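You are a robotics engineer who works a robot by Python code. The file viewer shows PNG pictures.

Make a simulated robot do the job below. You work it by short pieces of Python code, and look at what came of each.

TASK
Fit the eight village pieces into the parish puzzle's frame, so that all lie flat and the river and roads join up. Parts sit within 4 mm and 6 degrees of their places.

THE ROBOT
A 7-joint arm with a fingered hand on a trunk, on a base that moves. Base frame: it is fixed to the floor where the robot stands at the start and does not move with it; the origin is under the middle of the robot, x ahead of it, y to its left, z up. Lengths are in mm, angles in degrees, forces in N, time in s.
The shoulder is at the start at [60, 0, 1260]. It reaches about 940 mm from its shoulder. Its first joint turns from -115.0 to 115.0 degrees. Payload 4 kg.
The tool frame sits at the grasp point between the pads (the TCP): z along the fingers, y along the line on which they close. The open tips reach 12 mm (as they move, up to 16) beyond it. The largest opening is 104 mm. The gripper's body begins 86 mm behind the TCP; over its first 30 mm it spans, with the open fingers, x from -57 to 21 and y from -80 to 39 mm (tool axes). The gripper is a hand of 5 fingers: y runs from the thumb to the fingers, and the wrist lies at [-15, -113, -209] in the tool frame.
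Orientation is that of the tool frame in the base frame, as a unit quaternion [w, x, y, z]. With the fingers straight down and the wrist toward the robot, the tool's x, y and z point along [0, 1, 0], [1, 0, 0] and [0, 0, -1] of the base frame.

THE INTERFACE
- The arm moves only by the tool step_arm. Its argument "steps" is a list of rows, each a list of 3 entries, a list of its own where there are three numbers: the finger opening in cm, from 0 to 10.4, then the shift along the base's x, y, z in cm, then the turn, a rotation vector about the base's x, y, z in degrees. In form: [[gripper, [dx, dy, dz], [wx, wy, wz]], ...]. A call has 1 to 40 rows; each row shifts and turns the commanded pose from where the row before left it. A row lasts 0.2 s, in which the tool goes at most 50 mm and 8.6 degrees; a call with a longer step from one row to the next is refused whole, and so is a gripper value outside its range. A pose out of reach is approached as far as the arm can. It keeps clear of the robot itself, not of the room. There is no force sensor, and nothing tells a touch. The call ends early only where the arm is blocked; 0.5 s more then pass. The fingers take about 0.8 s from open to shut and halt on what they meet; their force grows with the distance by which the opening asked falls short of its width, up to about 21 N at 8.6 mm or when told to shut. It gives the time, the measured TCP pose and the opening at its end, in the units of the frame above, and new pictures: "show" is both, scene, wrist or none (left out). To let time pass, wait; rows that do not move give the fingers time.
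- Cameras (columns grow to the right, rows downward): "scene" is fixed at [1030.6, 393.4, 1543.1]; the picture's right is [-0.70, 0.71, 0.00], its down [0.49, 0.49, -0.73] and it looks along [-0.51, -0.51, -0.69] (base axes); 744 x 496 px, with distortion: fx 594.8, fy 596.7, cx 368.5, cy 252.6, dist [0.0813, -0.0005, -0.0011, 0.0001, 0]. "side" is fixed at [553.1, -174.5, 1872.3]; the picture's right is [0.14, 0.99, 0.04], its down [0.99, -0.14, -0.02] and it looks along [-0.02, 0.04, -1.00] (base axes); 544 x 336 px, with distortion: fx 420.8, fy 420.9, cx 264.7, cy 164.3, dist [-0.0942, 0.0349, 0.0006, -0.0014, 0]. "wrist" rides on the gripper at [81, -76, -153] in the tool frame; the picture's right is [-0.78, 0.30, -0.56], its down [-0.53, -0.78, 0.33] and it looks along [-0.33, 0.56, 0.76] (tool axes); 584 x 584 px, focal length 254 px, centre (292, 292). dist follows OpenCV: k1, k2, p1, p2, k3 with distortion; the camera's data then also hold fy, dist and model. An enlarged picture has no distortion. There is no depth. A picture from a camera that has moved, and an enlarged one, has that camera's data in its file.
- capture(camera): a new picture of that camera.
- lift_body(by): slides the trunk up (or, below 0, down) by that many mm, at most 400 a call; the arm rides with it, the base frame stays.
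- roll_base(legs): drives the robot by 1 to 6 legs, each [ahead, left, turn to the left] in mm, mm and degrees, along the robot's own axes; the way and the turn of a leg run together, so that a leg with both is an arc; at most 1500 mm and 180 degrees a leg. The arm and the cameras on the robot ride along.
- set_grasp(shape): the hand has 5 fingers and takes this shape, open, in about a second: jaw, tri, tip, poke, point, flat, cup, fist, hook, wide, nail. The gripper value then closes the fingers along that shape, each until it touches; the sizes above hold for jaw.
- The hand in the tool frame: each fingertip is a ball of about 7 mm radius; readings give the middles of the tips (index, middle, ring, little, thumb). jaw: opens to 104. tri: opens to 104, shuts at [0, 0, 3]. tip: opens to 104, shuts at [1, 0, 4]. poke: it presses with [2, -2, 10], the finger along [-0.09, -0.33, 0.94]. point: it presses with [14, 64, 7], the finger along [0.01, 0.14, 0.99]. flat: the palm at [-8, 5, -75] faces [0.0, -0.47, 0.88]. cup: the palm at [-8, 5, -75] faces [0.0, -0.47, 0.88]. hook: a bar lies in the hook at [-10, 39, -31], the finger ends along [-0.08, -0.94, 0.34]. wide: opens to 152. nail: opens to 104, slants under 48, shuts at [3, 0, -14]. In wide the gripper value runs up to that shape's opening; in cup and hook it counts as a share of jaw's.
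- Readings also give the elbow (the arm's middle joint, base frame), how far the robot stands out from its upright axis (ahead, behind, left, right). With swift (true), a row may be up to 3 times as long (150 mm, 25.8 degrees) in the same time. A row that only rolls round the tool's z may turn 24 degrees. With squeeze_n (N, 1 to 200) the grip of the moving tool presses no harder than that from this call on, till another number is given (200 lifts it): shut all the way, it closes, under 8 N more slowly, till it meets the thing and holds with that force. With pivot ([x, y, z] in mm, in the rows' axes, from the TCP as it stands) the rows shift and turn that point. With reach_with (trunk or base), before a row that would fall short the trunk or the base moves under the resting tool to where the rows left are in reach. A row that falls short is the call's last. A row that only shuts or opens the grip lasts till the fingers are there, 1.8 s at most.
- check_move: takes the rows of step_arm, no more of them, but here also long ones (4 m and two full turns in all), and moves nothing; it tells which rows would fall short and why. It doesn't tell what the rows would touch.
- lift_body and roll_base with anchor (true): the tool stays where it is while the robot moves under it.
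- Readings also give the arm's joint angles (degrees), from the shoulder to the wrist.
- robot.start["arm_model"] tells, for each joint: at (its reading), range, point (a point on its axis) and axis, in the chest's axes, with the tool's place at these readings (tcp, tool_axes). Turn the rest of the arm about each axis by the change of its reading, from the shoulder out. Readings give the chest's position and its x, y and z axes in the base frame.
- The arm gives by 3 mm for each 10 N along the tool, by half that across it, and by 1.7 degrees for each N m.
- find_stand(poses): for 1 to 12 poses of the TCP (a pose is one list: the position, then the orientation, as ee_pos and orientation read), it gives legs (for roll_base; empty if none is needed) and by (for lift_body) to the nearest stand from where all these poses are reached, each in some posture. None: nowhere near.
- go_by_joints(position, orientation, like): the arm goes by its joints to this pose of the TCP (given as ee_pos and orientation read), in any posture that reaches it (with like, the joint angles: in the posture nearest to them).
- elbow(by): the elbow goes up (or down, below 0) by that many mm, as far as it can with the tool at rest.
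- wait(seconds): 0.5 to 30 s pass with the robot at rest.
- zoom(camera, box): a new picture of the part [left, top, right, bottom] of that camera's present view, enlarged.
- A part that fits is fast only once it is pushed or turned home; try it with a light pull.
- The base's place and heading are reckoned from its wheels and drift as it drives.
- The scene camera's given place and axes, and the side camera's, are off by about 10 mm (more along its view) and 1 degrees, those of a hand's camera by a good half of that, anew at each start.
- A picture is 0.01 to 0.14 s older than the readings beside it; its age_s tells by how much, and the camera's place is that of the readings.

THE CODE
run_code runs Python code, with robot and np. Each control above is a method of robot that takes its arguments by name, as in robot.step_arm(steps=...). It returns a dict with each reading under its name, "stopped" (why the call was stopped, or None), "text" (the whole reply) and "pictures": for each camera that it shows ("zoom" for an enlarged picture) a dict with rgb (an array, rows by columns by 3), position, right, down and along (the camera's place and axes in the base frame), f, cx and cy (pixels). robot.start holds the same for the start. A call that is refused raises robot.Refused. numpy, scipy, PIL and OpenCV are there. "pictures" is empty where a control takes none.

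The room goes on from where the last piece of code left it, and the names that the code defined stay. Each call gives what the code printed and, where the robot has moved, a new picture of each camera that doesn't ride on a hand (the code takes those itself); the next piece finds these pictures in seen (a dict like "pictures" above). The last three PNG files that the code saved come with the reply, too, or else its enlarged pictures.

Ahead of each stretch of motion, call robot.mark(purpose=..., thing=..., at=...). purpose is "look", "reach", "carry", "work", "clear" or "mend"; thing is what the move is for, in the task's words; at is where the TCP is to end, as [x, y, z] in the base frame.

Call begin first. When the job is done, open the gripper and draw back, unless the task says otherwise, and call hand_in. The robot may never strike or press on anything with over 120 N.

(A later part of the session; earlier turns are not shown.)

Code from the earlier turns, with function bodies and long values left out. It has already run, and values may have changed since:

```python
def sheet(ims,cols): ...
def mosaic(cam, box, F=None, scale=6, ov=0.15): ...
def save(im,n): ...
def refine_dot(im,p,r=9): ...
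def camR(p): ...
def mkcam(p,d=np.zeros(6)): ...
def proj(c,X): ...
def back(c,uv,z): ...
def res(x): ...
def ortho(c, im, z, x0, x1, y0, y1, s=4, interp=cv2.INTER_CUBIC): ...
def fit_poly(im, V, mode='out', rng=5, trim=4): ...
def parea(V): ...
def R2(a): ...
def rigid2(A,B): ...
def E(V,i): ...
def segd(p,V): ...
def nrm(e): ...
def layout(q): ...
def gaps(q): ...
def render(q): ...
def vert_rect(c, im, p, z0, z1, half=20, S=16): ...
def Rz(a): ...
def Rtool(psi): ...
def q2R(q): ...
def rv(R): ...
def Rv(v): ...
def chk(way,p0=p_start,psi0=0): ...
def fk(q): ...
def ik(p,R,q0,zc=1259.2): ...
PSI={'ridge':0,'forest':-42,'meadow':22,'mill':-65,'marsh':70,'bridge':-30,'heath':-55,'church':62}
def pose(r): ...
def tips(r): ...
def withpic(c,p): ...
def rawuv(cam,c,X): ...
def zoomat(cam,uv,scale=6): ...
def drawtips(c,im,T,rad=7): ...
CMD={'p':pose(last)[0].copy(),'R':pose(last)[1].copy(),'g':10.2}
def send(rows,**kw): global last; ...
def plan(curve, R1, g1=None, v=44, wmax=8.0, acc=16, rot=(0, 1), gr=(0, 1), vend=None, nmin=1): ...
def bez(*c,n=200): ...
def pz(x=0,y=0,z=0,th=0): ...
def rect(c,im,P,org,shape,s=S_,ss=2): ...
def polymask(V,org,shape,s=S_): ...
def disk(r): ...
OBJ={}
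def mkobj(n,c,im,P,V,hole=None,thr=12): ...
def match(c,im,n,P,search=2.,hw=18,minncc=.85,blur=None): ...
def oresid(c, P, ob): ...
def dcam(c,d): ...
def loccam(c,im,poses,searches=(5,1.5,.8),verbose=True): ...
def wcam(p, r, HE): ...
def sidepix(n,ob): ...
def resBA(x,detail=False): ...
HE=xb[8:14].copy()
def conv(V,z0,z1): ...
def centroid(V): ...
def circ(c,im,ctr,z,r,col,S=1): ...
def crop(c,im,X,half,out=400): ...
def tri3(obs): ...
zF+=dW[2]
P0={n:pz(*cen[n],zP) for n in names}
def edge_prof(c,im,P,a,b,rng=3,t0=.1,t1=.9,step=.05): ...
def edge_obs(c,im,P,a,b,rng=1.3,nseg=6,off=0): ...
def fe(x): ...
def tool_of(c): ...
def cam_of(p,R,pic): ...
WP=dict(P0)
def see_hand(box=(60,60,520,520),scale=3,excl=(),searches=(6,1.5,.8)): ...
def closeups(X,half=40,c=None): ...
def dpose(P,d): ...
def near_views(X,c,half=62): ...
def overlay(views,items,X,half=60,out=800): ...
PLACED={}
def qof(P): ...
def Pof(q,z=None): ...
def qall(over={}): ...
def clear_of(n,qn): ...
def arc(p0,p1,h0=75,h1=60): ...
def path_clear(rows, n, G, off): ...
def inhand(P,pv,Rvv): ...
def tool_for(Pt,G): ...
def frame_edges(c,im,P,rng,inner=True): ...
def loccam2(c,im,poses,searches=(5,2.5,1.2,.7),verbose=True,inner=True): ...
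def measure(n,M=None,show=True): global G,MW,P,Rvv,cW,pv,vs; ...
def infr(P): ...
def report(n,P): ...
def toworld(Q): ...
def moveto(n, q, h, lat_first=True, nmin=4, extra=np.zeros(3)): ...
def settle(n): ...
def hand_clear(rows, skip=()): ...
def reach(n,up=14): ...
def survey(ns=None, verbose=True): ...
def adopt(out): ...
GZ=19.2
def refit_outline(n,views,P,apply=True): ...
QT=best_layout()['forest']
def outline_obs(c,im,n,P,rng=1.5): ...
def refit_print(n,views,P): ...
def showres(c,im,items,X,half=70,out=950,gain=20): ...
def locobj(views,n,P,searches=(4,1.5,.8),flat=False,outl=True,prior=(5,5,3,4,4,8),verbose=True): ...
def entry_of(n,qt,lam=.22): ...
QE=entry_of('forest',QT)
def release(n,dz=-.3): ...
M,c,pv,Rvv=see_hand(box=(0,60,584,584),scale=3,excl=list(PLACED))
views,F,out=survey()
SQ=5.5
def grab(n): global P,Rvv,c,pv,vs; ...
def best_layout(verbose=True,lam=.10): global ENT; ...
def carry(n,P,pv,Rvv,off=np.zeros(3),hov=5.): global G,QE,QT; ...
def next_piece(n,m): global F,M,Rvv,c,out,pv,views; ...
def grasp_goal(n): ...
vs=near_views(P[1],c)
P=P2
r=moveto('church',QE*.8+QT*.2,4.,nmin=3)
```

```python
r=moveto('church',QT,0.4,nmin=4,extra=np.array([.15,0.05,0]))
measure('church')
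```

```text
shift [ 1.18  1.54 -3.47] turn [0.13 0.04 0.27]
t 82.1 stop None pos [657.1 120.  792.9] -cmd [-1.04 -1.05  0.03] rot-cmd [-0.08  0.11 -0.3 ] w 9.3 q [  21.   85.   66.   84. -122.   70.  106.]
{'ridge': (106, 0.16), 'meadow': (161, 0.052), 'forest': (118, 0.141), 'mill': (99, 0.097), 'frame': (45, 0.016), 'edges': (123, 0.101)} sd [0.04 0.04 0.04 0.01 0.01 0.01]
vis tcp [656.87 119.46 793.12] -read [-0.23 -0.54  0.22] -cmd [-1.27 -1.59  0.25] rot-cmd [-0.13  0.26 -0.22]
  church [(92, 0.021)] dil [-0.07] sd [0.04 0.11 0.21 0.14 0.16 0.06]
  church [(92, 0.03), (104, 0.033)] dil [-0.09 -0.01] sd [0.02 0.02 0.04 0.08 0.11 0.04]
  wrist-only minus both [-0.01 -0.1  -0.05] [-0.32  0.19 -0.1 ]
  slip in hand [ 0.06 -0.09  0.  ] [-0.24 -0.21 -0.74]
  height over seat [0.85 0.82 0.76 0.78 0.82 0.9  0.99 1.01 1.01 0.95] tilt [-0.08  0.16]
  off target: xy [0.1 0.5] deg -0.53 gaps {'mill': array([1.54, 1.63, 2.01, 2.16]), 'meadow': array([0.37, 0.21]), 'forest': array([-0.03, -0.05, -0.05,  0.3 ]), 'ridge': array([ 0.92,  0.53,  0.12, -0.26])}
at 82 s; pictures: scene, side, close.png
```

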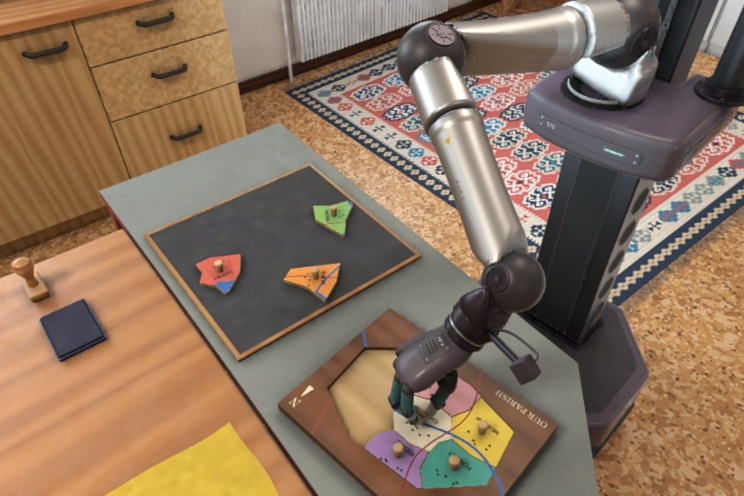

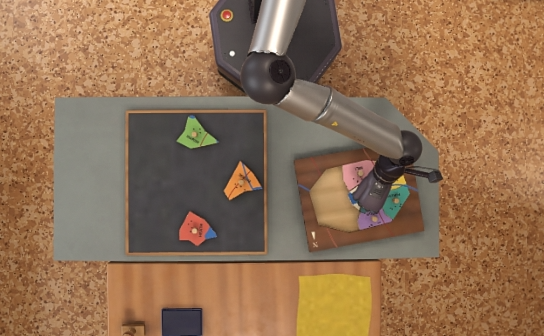

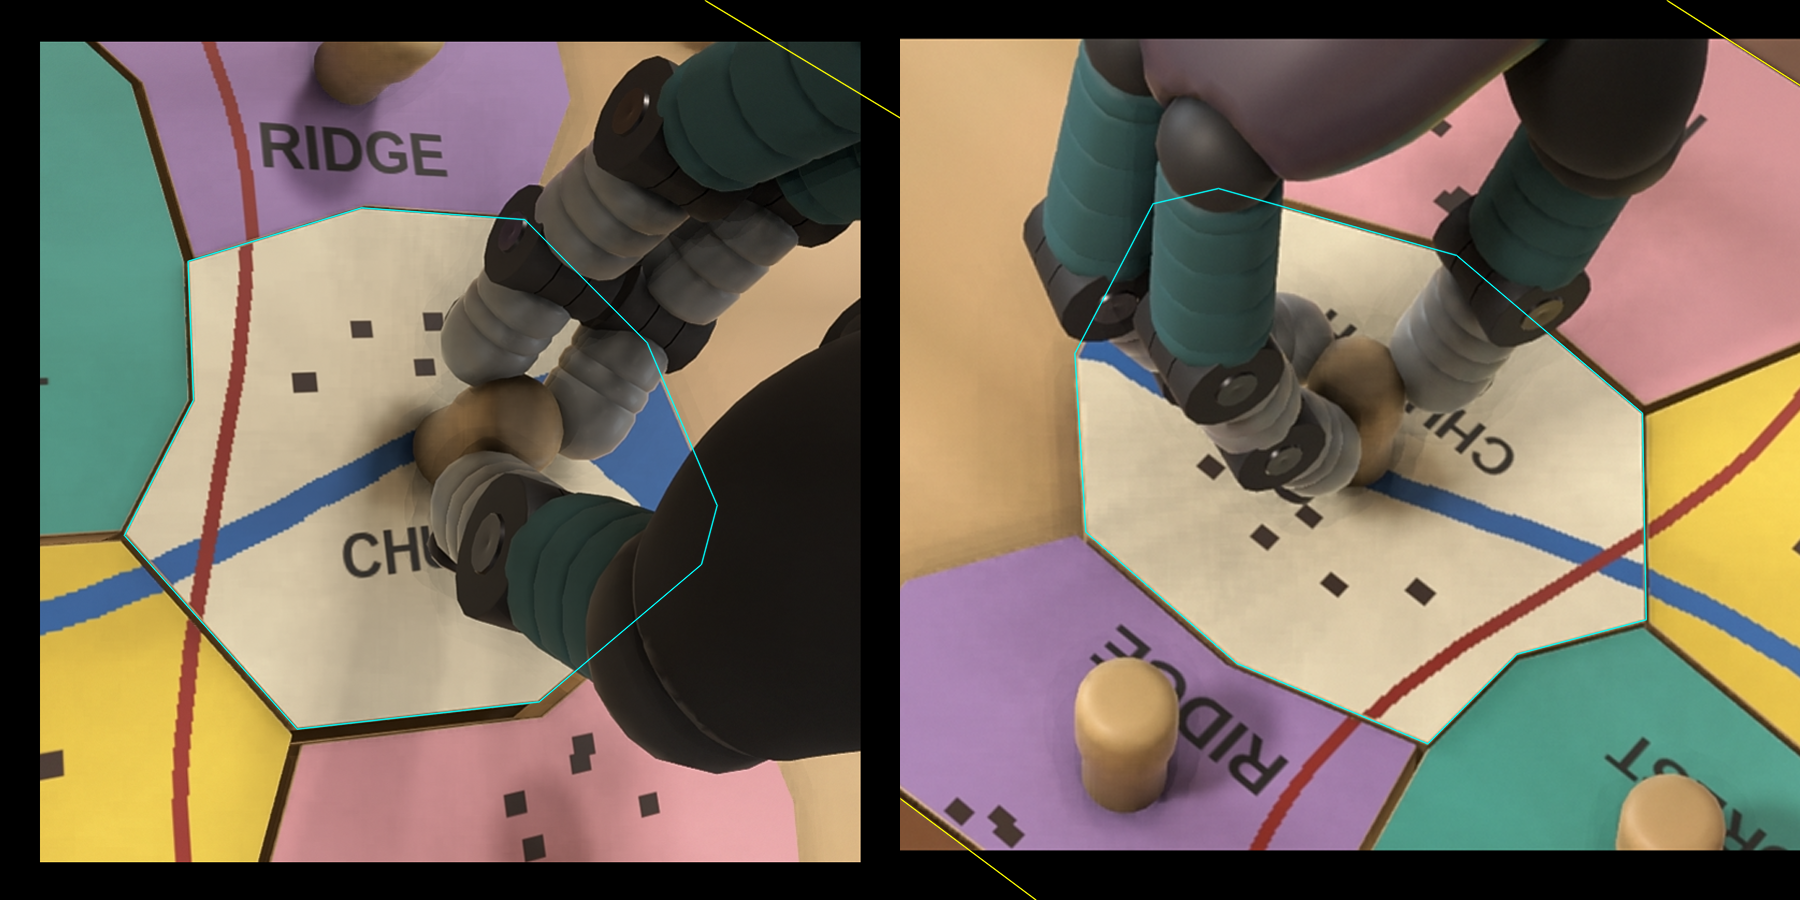

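```python
def release(n,dz=-.3):
    pre=[[0,[0,0,dz/10],[0,0,0]]] if dz<-.5 else []
    if pre: send(pre)
    robot.mark(purpose='clear',thing=n+' piece',at=[float(z) for z in np.round(pv+[0,0,40])])
    r=send([[1.1,[0,0,0],[0,0,0]],[1.8,[0,0,0],[0,0,0]],[2.6,[0,0,0],[0,0,0]]]); measure(n); settle(n)
def next_piece(n,m,dz=0):
    global M,c,pv,Rvv,views,F,out
    release(n,dz)
    V=np.c_[OBJ[n]['V'],np.zeros(len(OBJ[n]['V']))]@P[0].T+P[1]
    assert np.abs(V[:,2]-zF).max()<.8
    r=reach(m)
    MW=mosaic('wrist',[0,60,584,584],scale=3); c,ob=loccam2(wcam(MW,None,HE),MW['rgb'],WP); pv,Rvv=tool_of(c); print('vis tcp - goal',pv-grasp_goal(m),'-cmd',pv-CMD['p'])
    views,F,out=survey(); adopt(out)
    for k in PLACED: print(k,clear_of(k,PLACED[k]))
    best_layout()
def grasp_goal(n): return P0[n][1]+Rtool(PSI[n])@[1.3,-1.3,0]+[0,0,GZ-.2]
next_piece('church','heath',-1.0)
```

```text
t 82.5 stop None pos [657.8 120.5 792.3] -cmd [-0.34 -0.55  0.43] rot-cmd [-0.08  0.11 -0.3 ] w 9.3 q [  21.   85.   66.   84. -122.   69.  106.]
t 84.3 stop None pos [657.8 120.6 792.3] -cmd [-0.34 -0.45  0.43] rot-cmd [-0.08  0.11 -0.3 ] w 27.3 q [  21.   85.   66.   84. -122.   69.  106.]
{'ridge': (103, 0.169), 'meadow': (161, 0.052), 'forest': (117, 0.152), 'mill': (82, 0.11), 'frame': (45, 0.018), 'edges': (120, 0.082)} sd [0.04 0.04 0.04 0.01 0.01 0.01]
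vis tcp [657.07 119.27 792.19] -read [-0.73 -1.33 -0.11] -cmd [-1.07 -1.78  0.32] rot-cmd [-0.11  0.24 -0.21]
  church [(103, 0.024)] dil [-0.06] sd [0.04 0.1  0.19 0.12 0.14 0.05]
  church [(104, 0.029), (114, 0.032)] dil [-0.11 -0.05] sd [0.01 0.02 0.03 0.05 0.09 0.03]
  wrist-only minus both [ 0.02 -0.13 -0.2 ] [-0.14  0.13 -0.06]
  slip in hand [-0.08  0.02 -0.08] [ 0.05 -0.19  0.34]
  height over seat [-0.13 -0.12 -0.1  -0.09 -0.09 -0.1  -0.12 -0.12 -0.14 -0.15] tilt [-0.01 -0.04]
  off target: xy [0.24 0.33] deg -0.19 gaps {'mill': array([1.55, 1.87, 2.05, 2.42]), 'meadow': array([0.65, 0.29]), 'forest': array([-0.04,  0.06,  0.08,  0.54]), 'ridge': array([ 0.64,  0.43, -0.  , -0.21])}
15 rows, clearance 4.3943772345239225 every row is in reach
t 88.7 stop None pos [ 683.8 -342.2  797.4] -cmd [ 0.27 -0.64 -1.94] rot-cmd [ 0.    0.   -0.56] w 25.5 q [  51.   86.   63.   59. -110.   55.   78.]
{'bridge': (2, 0.006), 'heath': (44, 0.024)} sd [0.96 0.78 0.95 0.25 0.26 0.12]
vis tcp - goal [ 1.61  0.08 12.52] -cmd [-0.19 -0.92 -0.88]
frame moved [-0.03  0.02  0.  ] 0.011
ridge moved [0.21 0.07 0.05] [ 0.05 -0.02 -0.48] height 0.01 0.1
forest moved [-0.02  0.17  0.17] [-0.24  0.09 -0.12] height -0.0 0.35
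meadow moved [0.   0.   0.02] [-0.06  0.16 -0.  ] height -0.11 0.18
mill moved [-0.    0.   -0.09] [ 0.07 -0.13  0.  ] height -0.2 0.02
church moved [0.03 0.04 0.05] [ 0.01 -0.14  0.  ] height -0.14 0.04
ridge {'forest': array([1.06, 1.06, 1.08, 1.11]), 'church': array([0.57, 0.61, 0.24, 0.28]), 'frame': array([0.56, 0.79, 0.78, 0.84])}
forest {'meadow': array([0.68, 0.92, 0.94, 1.  ]), 'church': array([0.06, 0.21, 0.14, 0.65]), 'ridge': array([1.06, 1.06, 1.08, 1.11]), 'frame': array([ 0.05,  0.15, -0.02, -0.03])}
meadow {'mill': array([0.98, 0.87, 1.41, 1.47]), 'church': array([0.63, 0.27]), 'forest': array([0.68, 0.92, 0.94, 1.  ]), 'frame': array([-0.  ,  0.01,  1.19,  1.13])}
mill {'church': array([1.58, 1.9 , 2.1 , 2.47]), 'meadow': array([0.98, 0.87, 1.41, 1.47]), 'frame': array([0.25, 0.36, 0.2 , 0.2 ])}
church {'mill': array([1.58, 1.9 , 2.1 , 2.47]), 'meadow': array([0.63, 0.27]), 'forest': array([0.06, 0.21, 0.14, 0.65]), 'ridge': array([0.57, 0.61, 0.24, 0.28])}
{'heath': (0.24, 1.59, array([-0.3 , -2.34, -2.63])), 'marsh': (0.24, 0.96, array([ 0.61,  1.36, -0.82])), 'bridge': (1.31, 1.31, array([0., 0., 0.]))}
at 89 s; pictures: scene, side, close.png, top.png
```

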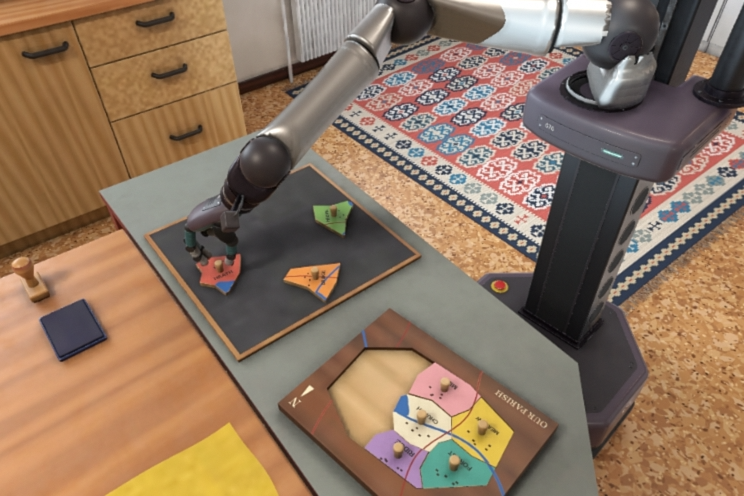

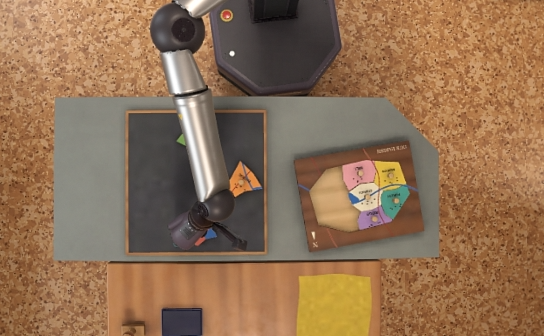

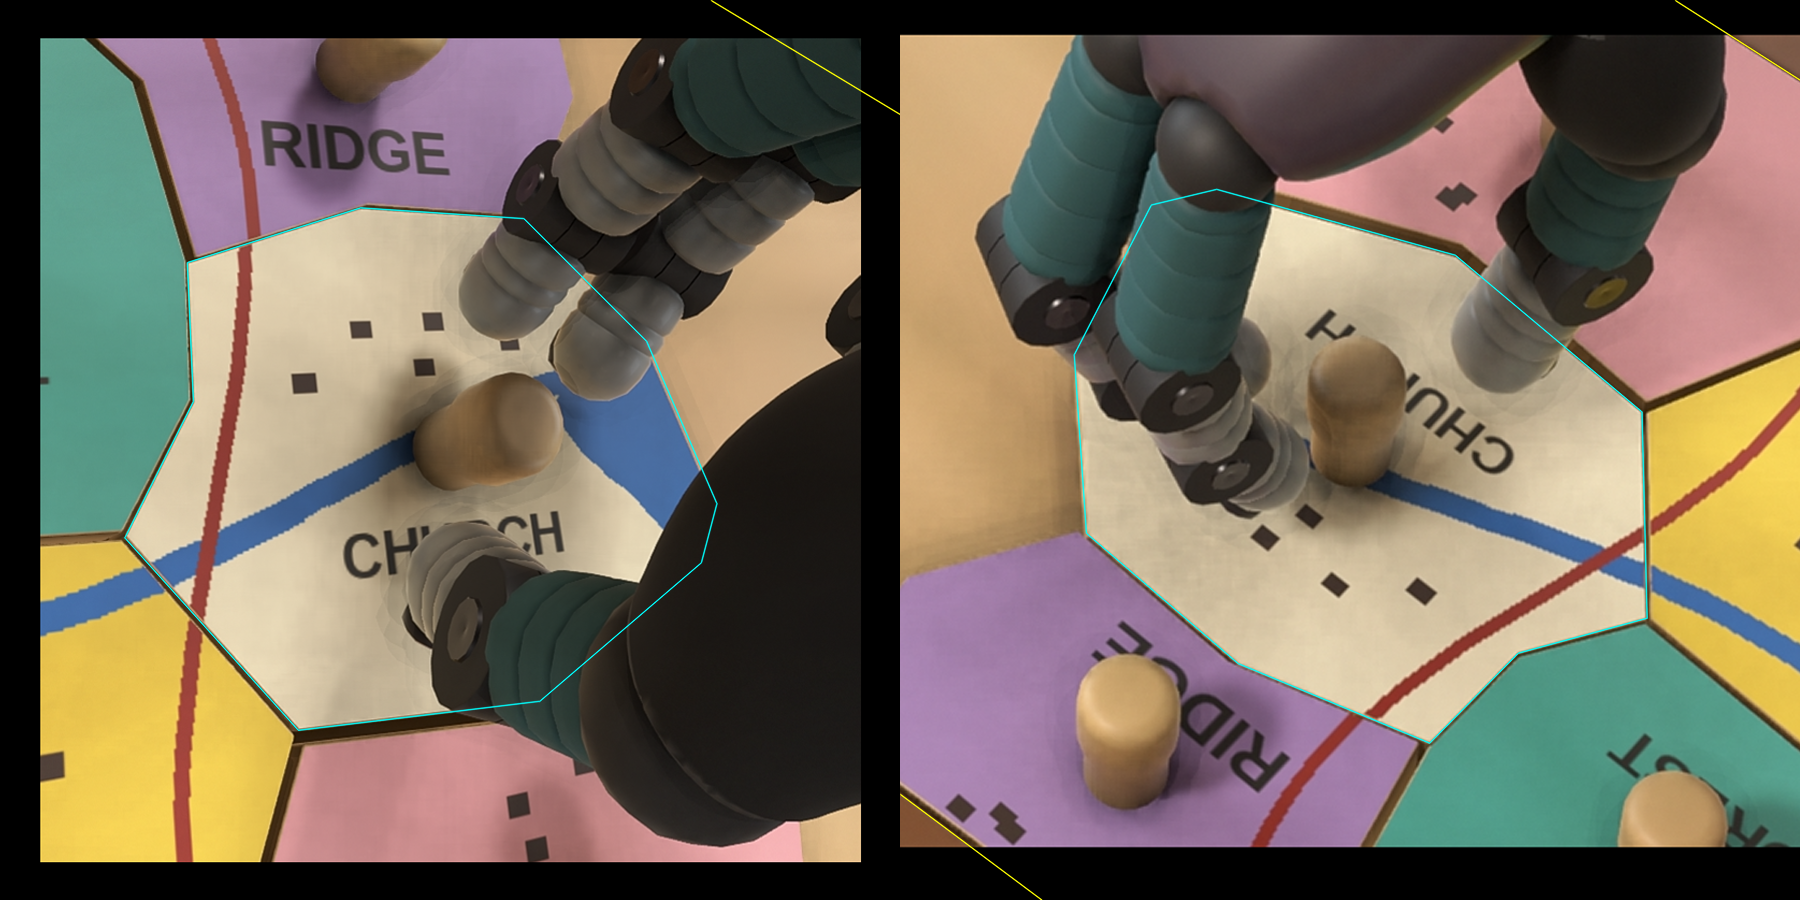

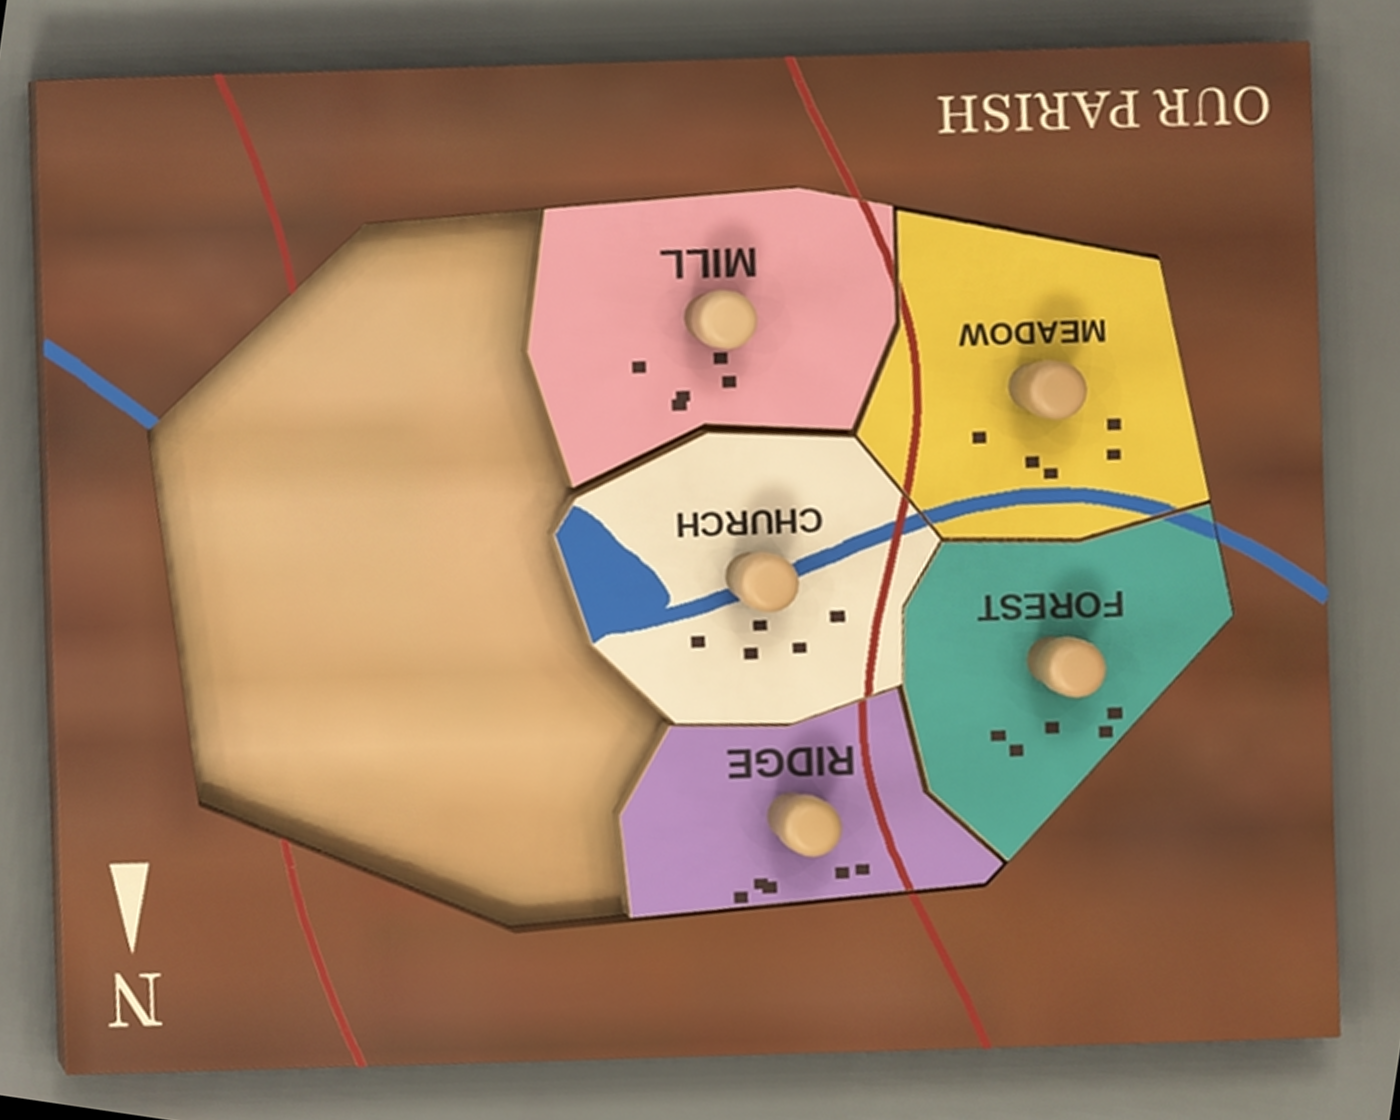

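```python
def grab(n):
    global pv,Rvv,P,vs,c
    d=grasp_goal(n)-pv; print('shift',d); c0=CMD['p']; p_exp=pv+d; R_exp=Rvv
    rows=plan(bez(c0,c0+[d[0],d[1],d[2]*.4],c0+d),CMD['R'],2.0,v=12,acc=6,nmin=3,gr=(.5,1))
    r=send(rows+[[1.6,[0,0,0],[0,0,0]],[0,[0,0,0],[0,0,0]],[0,[0,0,0],[0,0,0]]],squeeze_n=SQ); print(r['fingertips'])
    pv,Rvv=p_exp,R_exp; c=cam_of(pv,Rvv,dict(f=1,cx=0,cy=0))
    vs=near_views(P0[n][1],c); P,_=locobj(vs[:1],n,P0[n]); print('piece moved',P[1]-P0[n][1],rv(P[0]),'in hand',inhand(P,pv,Rvv)[1])
    save(overlay(vs,[(OBJ[n]['V'],P,(0,255,255))],P[1],60,700),'close.png')
grab('heath')
```

```text
shift [ -1.61  -0.08 -12.52]
t 91.5 stop None pos [ 681.3 -341.7  785.3] -cmd [-0.62 -0.05 -1.51] rot-cmd [ 0.    0.   -0.56] w 14.8 q [  52.   88.   64.   58. -113.   54.   78.]
[[8.2, 13.1, 2.8], [-9.1, 12.2, 2.3], [-24.7, -5.6, -62.2], [-36.6, -6.0, -67.9], [-0.6, -11.6, 1.6]]
  heath [(95, 0.019)] dil [0.1] sd [0.04 0.14 0.24 0.15 0.15 0.07]
piece moved [ 1.35 -1.39 -0.44] [-0.12 -0.04  0.59] in hand [-0.95  3.24 19.43]
at 91 s; pictures: scene, side, close.png
```

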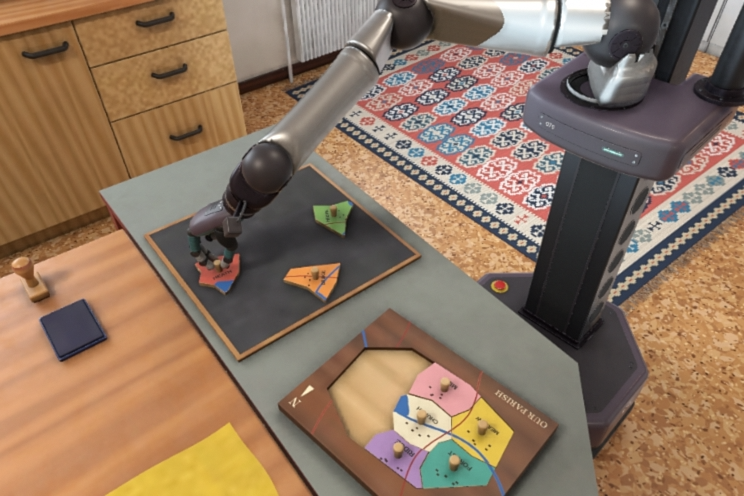

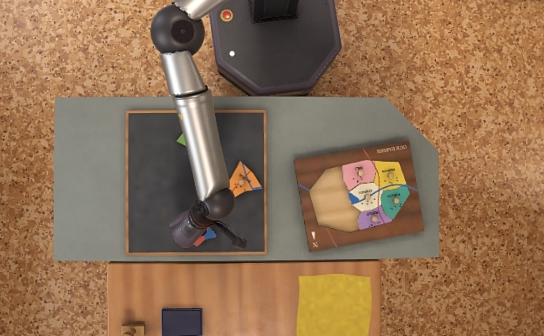

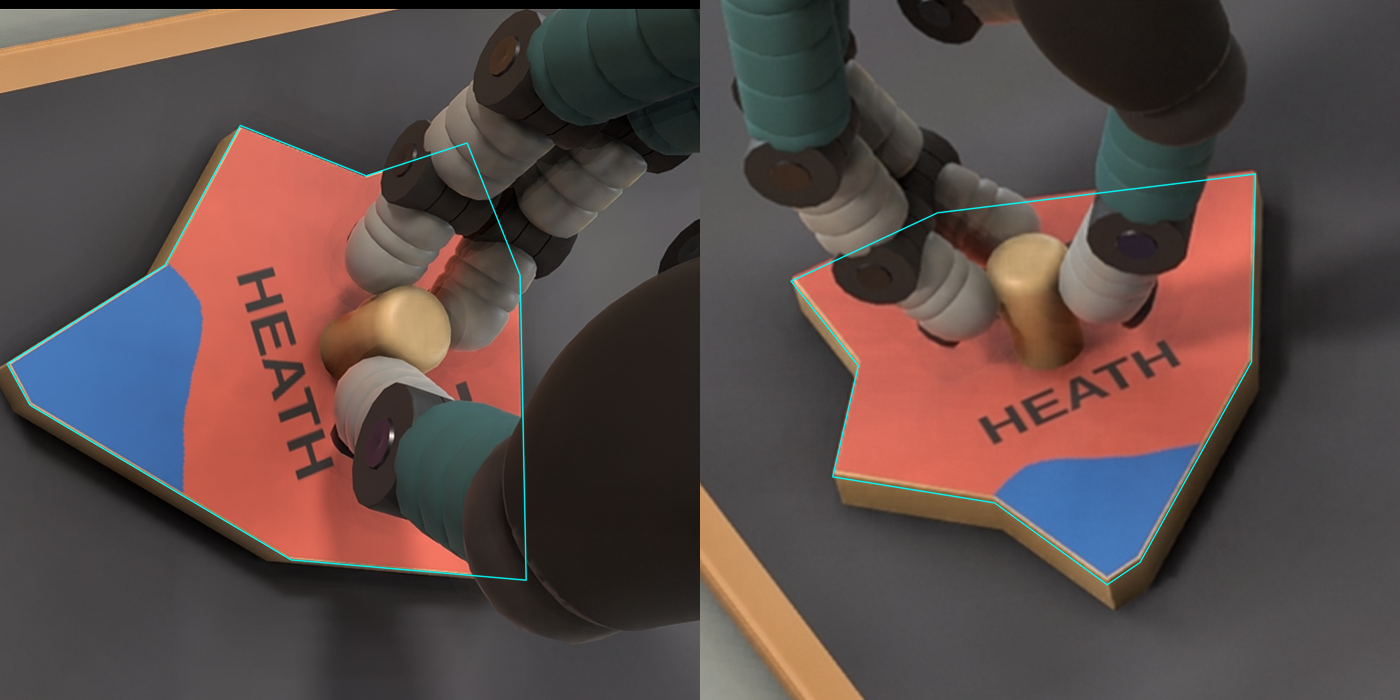

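```python
r=robot.wait(seconds=.7); last=r; print(r['width'],r['fingertips'])
vs=near_views(P[1],c); P2,_=locobj(vs[:1],'heath',P); print(P2[1]-P[1],rv(P2[0]@P[0].T)); P=P2
save(overlay(vs,[(OBJ['heath']['V'],P,(0,255,255))],P[1]+[0,0,12],30,700),'close.png')
```

```text
12.3 [[8.2, 12.9, 3.2], [-9.9, 11.9, 4.6], [-24.9, -5.4, -62.8], [-36.6, -6.0, -67.9], [-0.4, -9.8, 1.6]]
  heath [(96, 0.018)] dil [0.11] sd [0.04 0.14 0.24 0.15 0.15 0.07]
[-0.06  0.09 -0.23] [ 0.   -0.01  0.04]
at 92 s; pictures: scene, side, close.png
```

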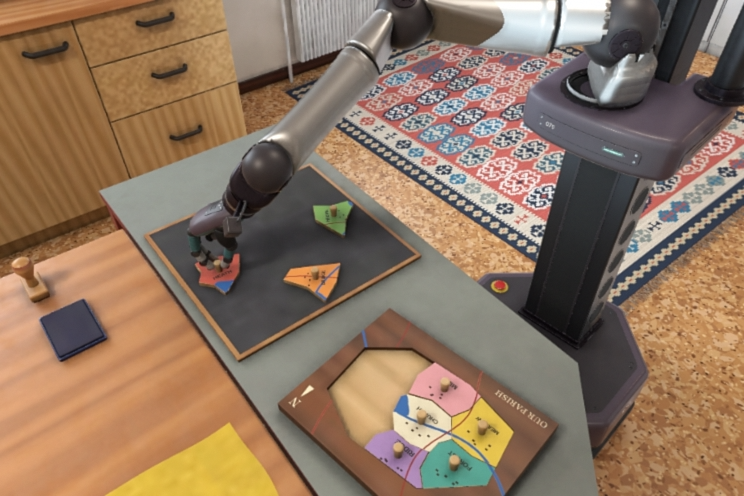

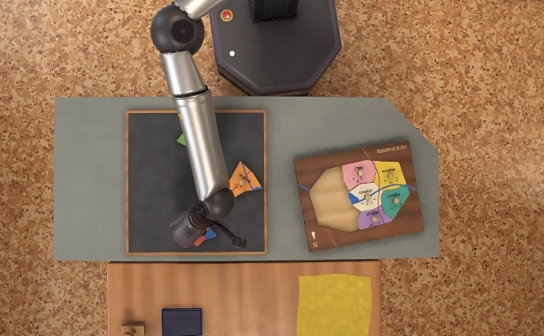

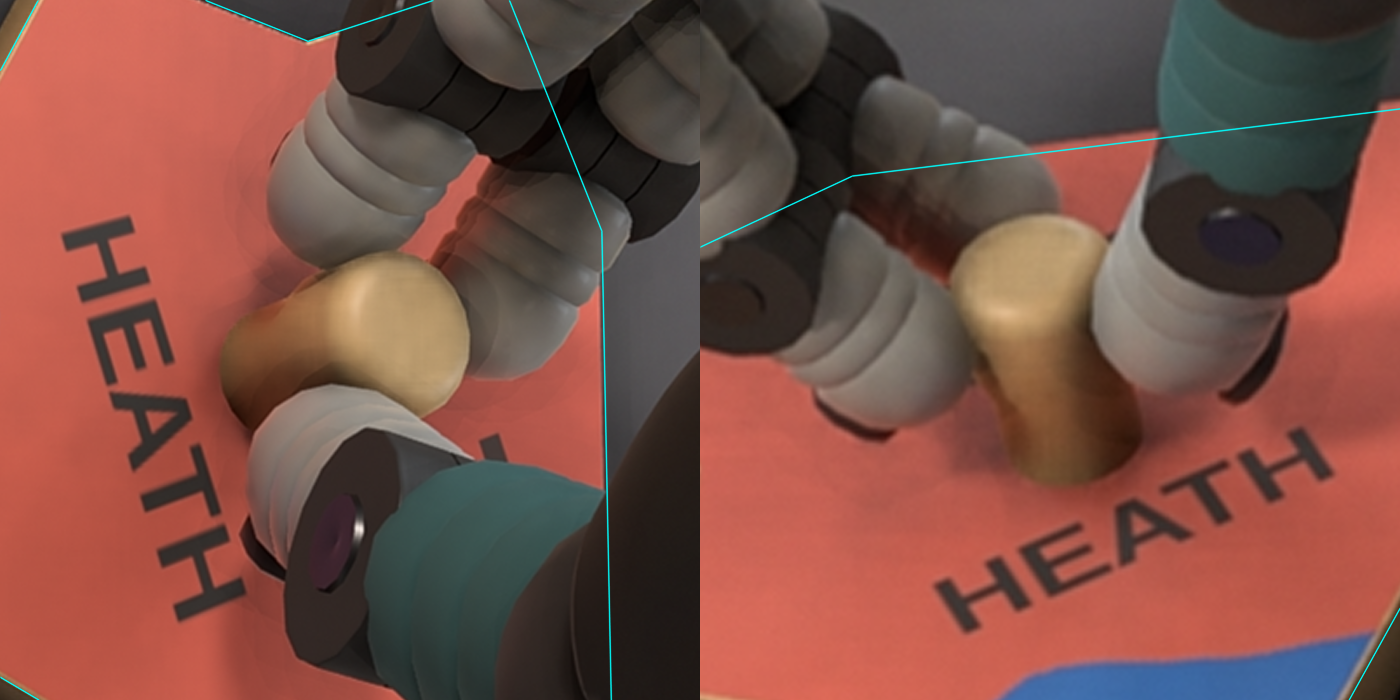

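```python
r=send([[0,[0,0,0],[0,0,0]],[0,[0,0,0],[0,0,0]]],squeeze_n=6.5); print(r['fingertips'])
vs=near_views(P[1],c); P2,_=locobj(vs[:1],'heath',P); print(P2[1]-P[1],rv(P2[0]@P[0].T)); P=P2
save(overlay(vs,[(OBJ['heath']['V'],P,(0,255,255))],P[1]+[0,0,12],30,700),'close.png')
```

```text
t 93.0 stop None pos [ 681.3 -341.6  785.4] -cmd [-0.62  0.05 -1.41] rot-cmd [ 0.    0.   -0.56] w 12.2 q [  52.   88.   64.   58. -113.   54.   78.]
[[9.0, 12.0, 3.3], [-8.3, 11.8, 2.6], [-24.9, -5.0, -63.0], [-37.0, -5.8, -69.3], [-0.4, -9.8, 1.6]]
  heath [(95, 0.02)] dil [0.11] sd [0.04 0.14 0.24 0.15 0.15 0.07]
[0.02 0.16 0.16] [-0.01  0.01  1.11]
at 93 s; pictures: scene, side, close.png
```

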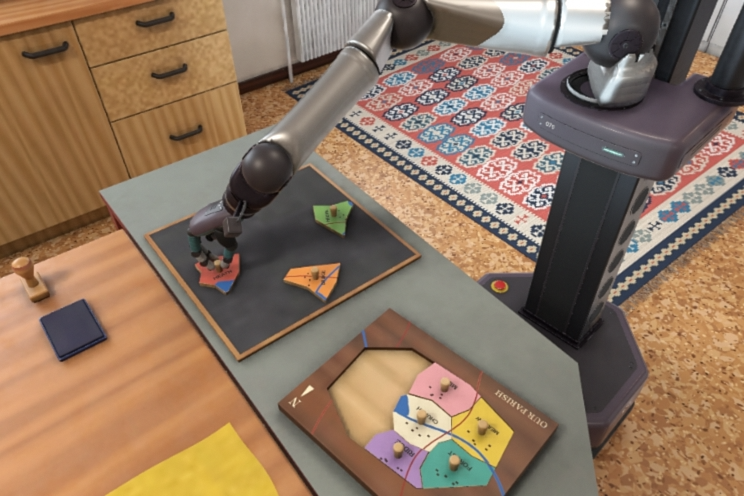

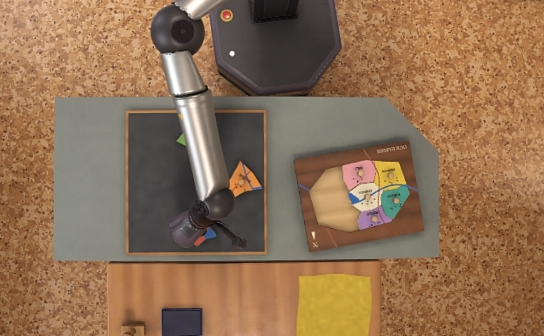

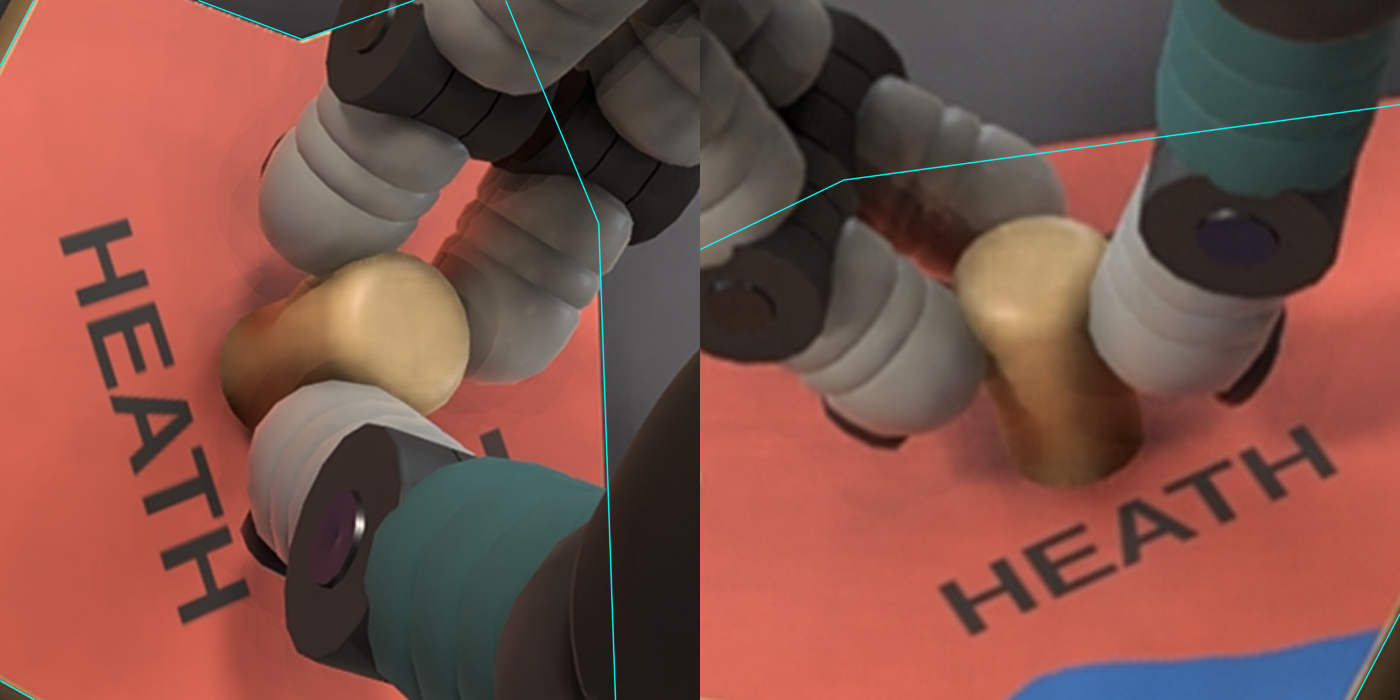

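```python
r=carry('heath',P,pv,Rvv,off=np.array([-2.6,-1.5,.3]),hov=5.5); print(r['fingertips'])
measure('heath')
```

```text
{'heath': (0.24, 1.59, array([-0.3 , -2.34, -2.63])), 'marsh': (0.24, 0.96, array([ 0.61,  1.36, -0.82])), 'bridge': (1.31, 1.31, array([0., 0., 0.]))}
target 104.46604184479641 [705.66  55.06] {'ridge': array([0.52, 0.56, 0.31, 0.24]), 'church': array([1.25, 1.48, 1.49, 1.62]), 'frame': array([0.25, 0.32, 0.54, 0.38])} 
entry 104.16960431326443 [703.32  52.43] {'ridge': array([3.11, 3.02, 3.73, 3.53]), 'church': array([2.75, 3.13, 1.59, 1.88]), 'frame': array([2.7 , 2.91, 1.62, 1.75])}
19 rows, clearance 32.41799316058164 every row is in reach
t 97.2 stop None pos [702.2  53.  803.8] -cmd [-1.1   0.65  0.12] rot-cmd [ 0.13  0.22 -0.35] w 11.0 q [ 37.  95.  82.  67. -77.  46. -24.]
[[7.9, 12.1, 3.0], [-8.4, 10.9, 2.8], [-24.9, -4.0, -64.4], [-37.0, -4.3, -70.2], [-0.4, -9.8, 1.6]]
{'ridge': (96, 0.065), 'church': (162, 0.032), 'meadow': (158, 0.048), 'forest': (113, 0.076), 'mill': (117, 0.081), 'frame': (47, 0.036), 'edges': (133, 0.106)} sd [0.04 0.04 0.03 0.01 0.01 0.01]
vis tcp [701.1   51.62 803.87] -read [-1.1  -1.38  0.07] -cmd [-2.2  -0.72  0.19] rot-cmd [-0.07  0.16 -0.14]
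  heath [(81, 0.018)] dil [0.08] sd [0.15 0.03 0.25 0.22 0.15 0.08]
  heath [(82, 0.019), (73, 0.029)] dil [0.09 0.09] sd [0.02 0.02 0.03 0.11 0.09 0.04]
  wrist-only minus both [-0.01 -0.02  0.02] [-0.02 -0.03 -0.05]
  slip in hand [-0.   -0.31 -0.31] [-0.85 -0.01  0.43]
  height over seat [13.8  13.57 13.07 12.97 12.78 12.4  12.58 12.49 12.94] tilt [-0.93  0.08]
  off target: xy [-1.97 -2.18] deg 0.35 gaps {'ridge': array([2.34, 2.54, 3.31, 3.39]), 'church': array([3.1 , 3.16, 1.66, 1.62]), 'frame': array([2.63, 2.53, 1.64, 1.15])}
at 97 s; pictures: scene, side, close.png
```

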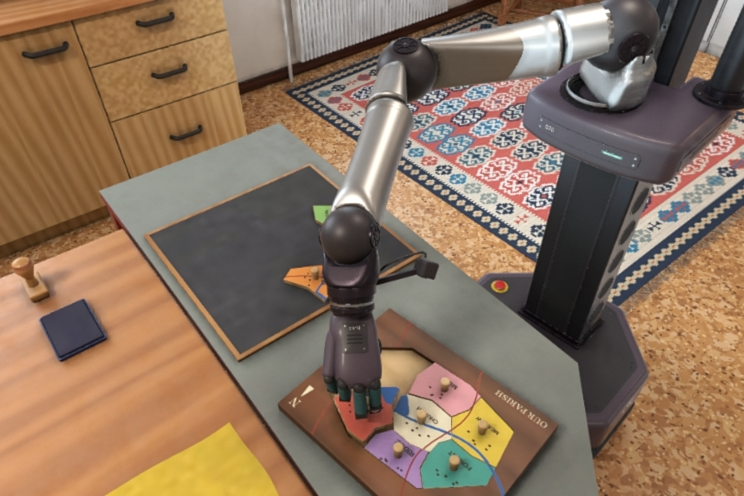

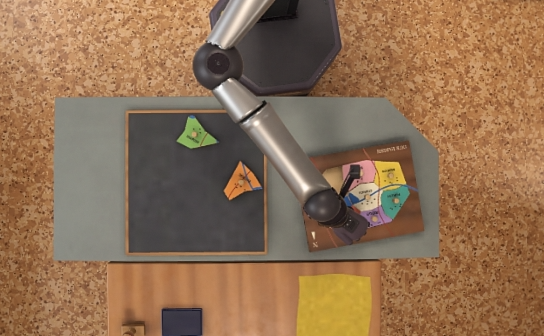

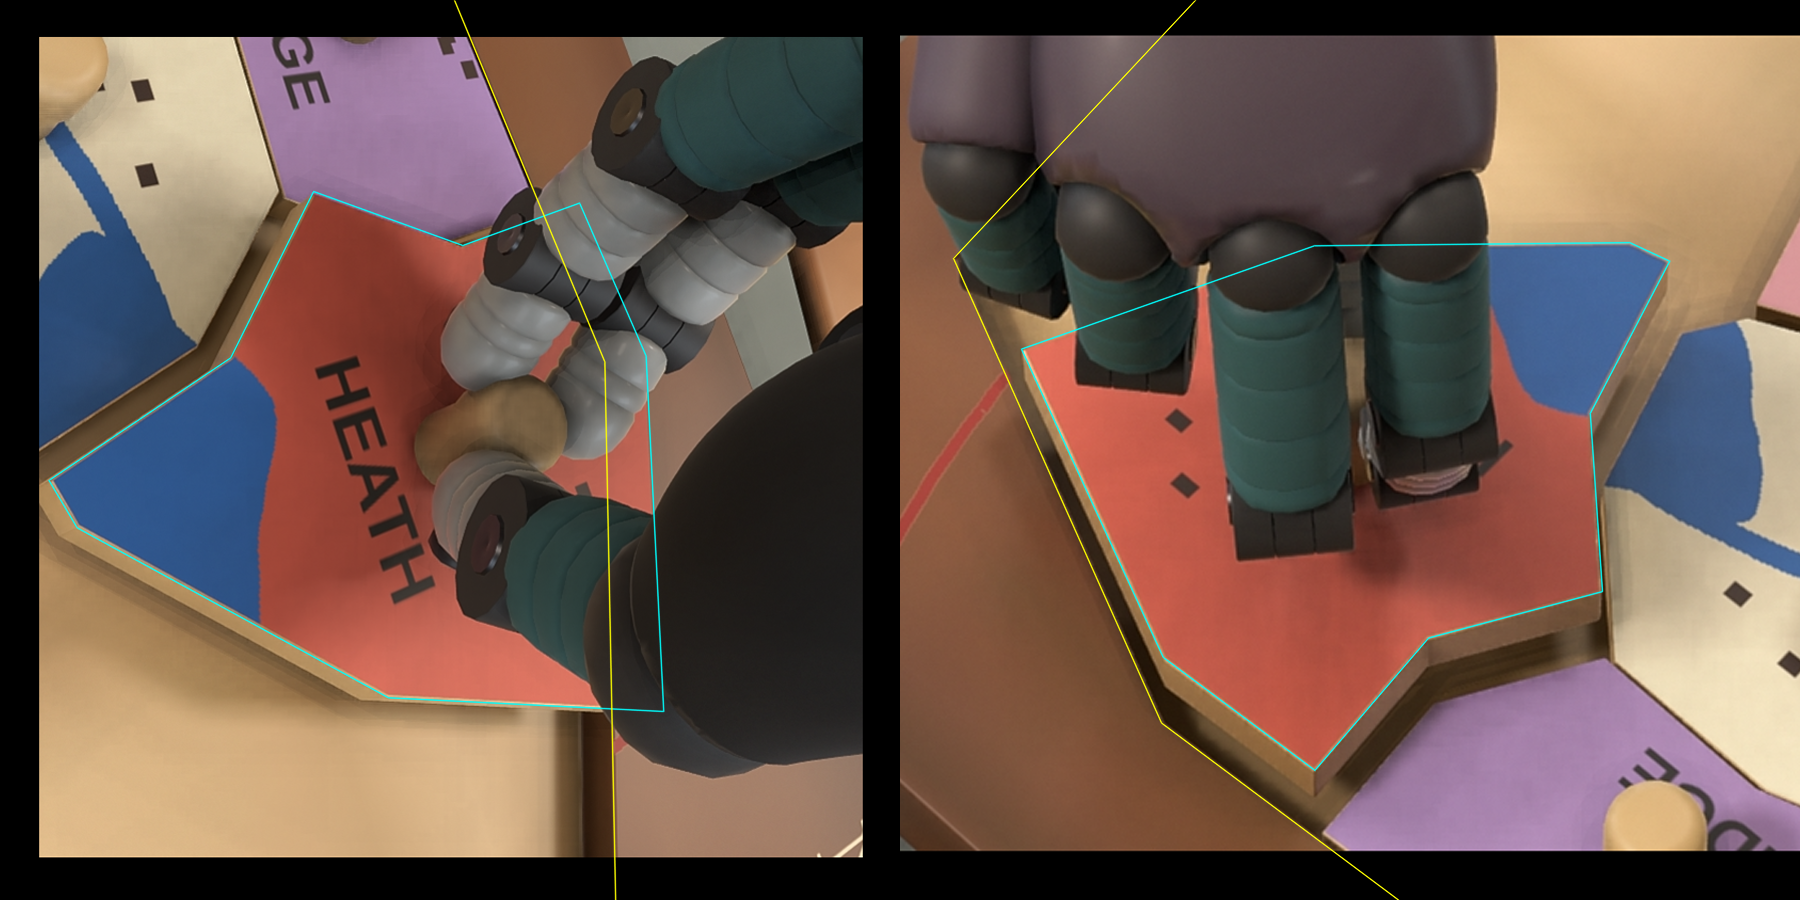

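```python
r=moveto('heath',QE*.85+QT*.15,4.,extra=np.array([.2,0,0]))
measure('heath')
```

```text
shift [ 0.14 -0.35 -9.1 ] turn [ 0.93 -0.09 -0.6 ]
t 98.4 stop None pos [702.   52.  795.3] -cmd [-1.44 -0.    0.72] rot-cmd [ 0.05 -0.03 -0.37] w 11.0 q [ 38.  96.  81.  67. -77.  44. -24.]
{'ridge': (101, 0.057), 'church': (161, 0.036), 'meadow': (159, 0.05), 'forest': (113, 0.074), 'mill': (109, 0.093), 'frame': (42, 0.038), 'edges': (114, 0.108)} sd [0.04 0.04 0.03 0.01 0.01 0.01]
vis tcp [700.69  50.94 794.93] -read [-1.31 -1.06 -0.37] -cmd [-2.75 -1.06  0.35] rot-cmd [ 0.03  0.03 -0.23]
  heath [(88, 0.015)] dil [0.08] sd [0.15 0.02 0.24 0.17 0.15 0.07]
  heath [(88, 0.017), (75, 0.027)] dil [0.1  0.09] sd [0.02 0.02 0.03 0.1  0.09 0.04]
  wrist-only minus both [-0.03 -0.02  0.06] [-0.   -0.03 -0.04]
  slip in hand [-0.02 -0.    0.02] [-0.05  0.03  0.01]
  height over seat [4.2  4.13 4.09 4.09 4.15 4.21 4.24 4.29 4.28] tilt [ 0.04 -0.11]
  off target: xy [-2.3  -2.54] deg -0.33 gaps {'ridge': array([3.05, 2.95, 3.63, 3.41]), 'church': array([2.65, 3.04, 1.56, 1.87]), 'frame': array([2.62, 2.85, 1.6 , 1.76])}
at 98 s; pictures: scene, side, close.png
```

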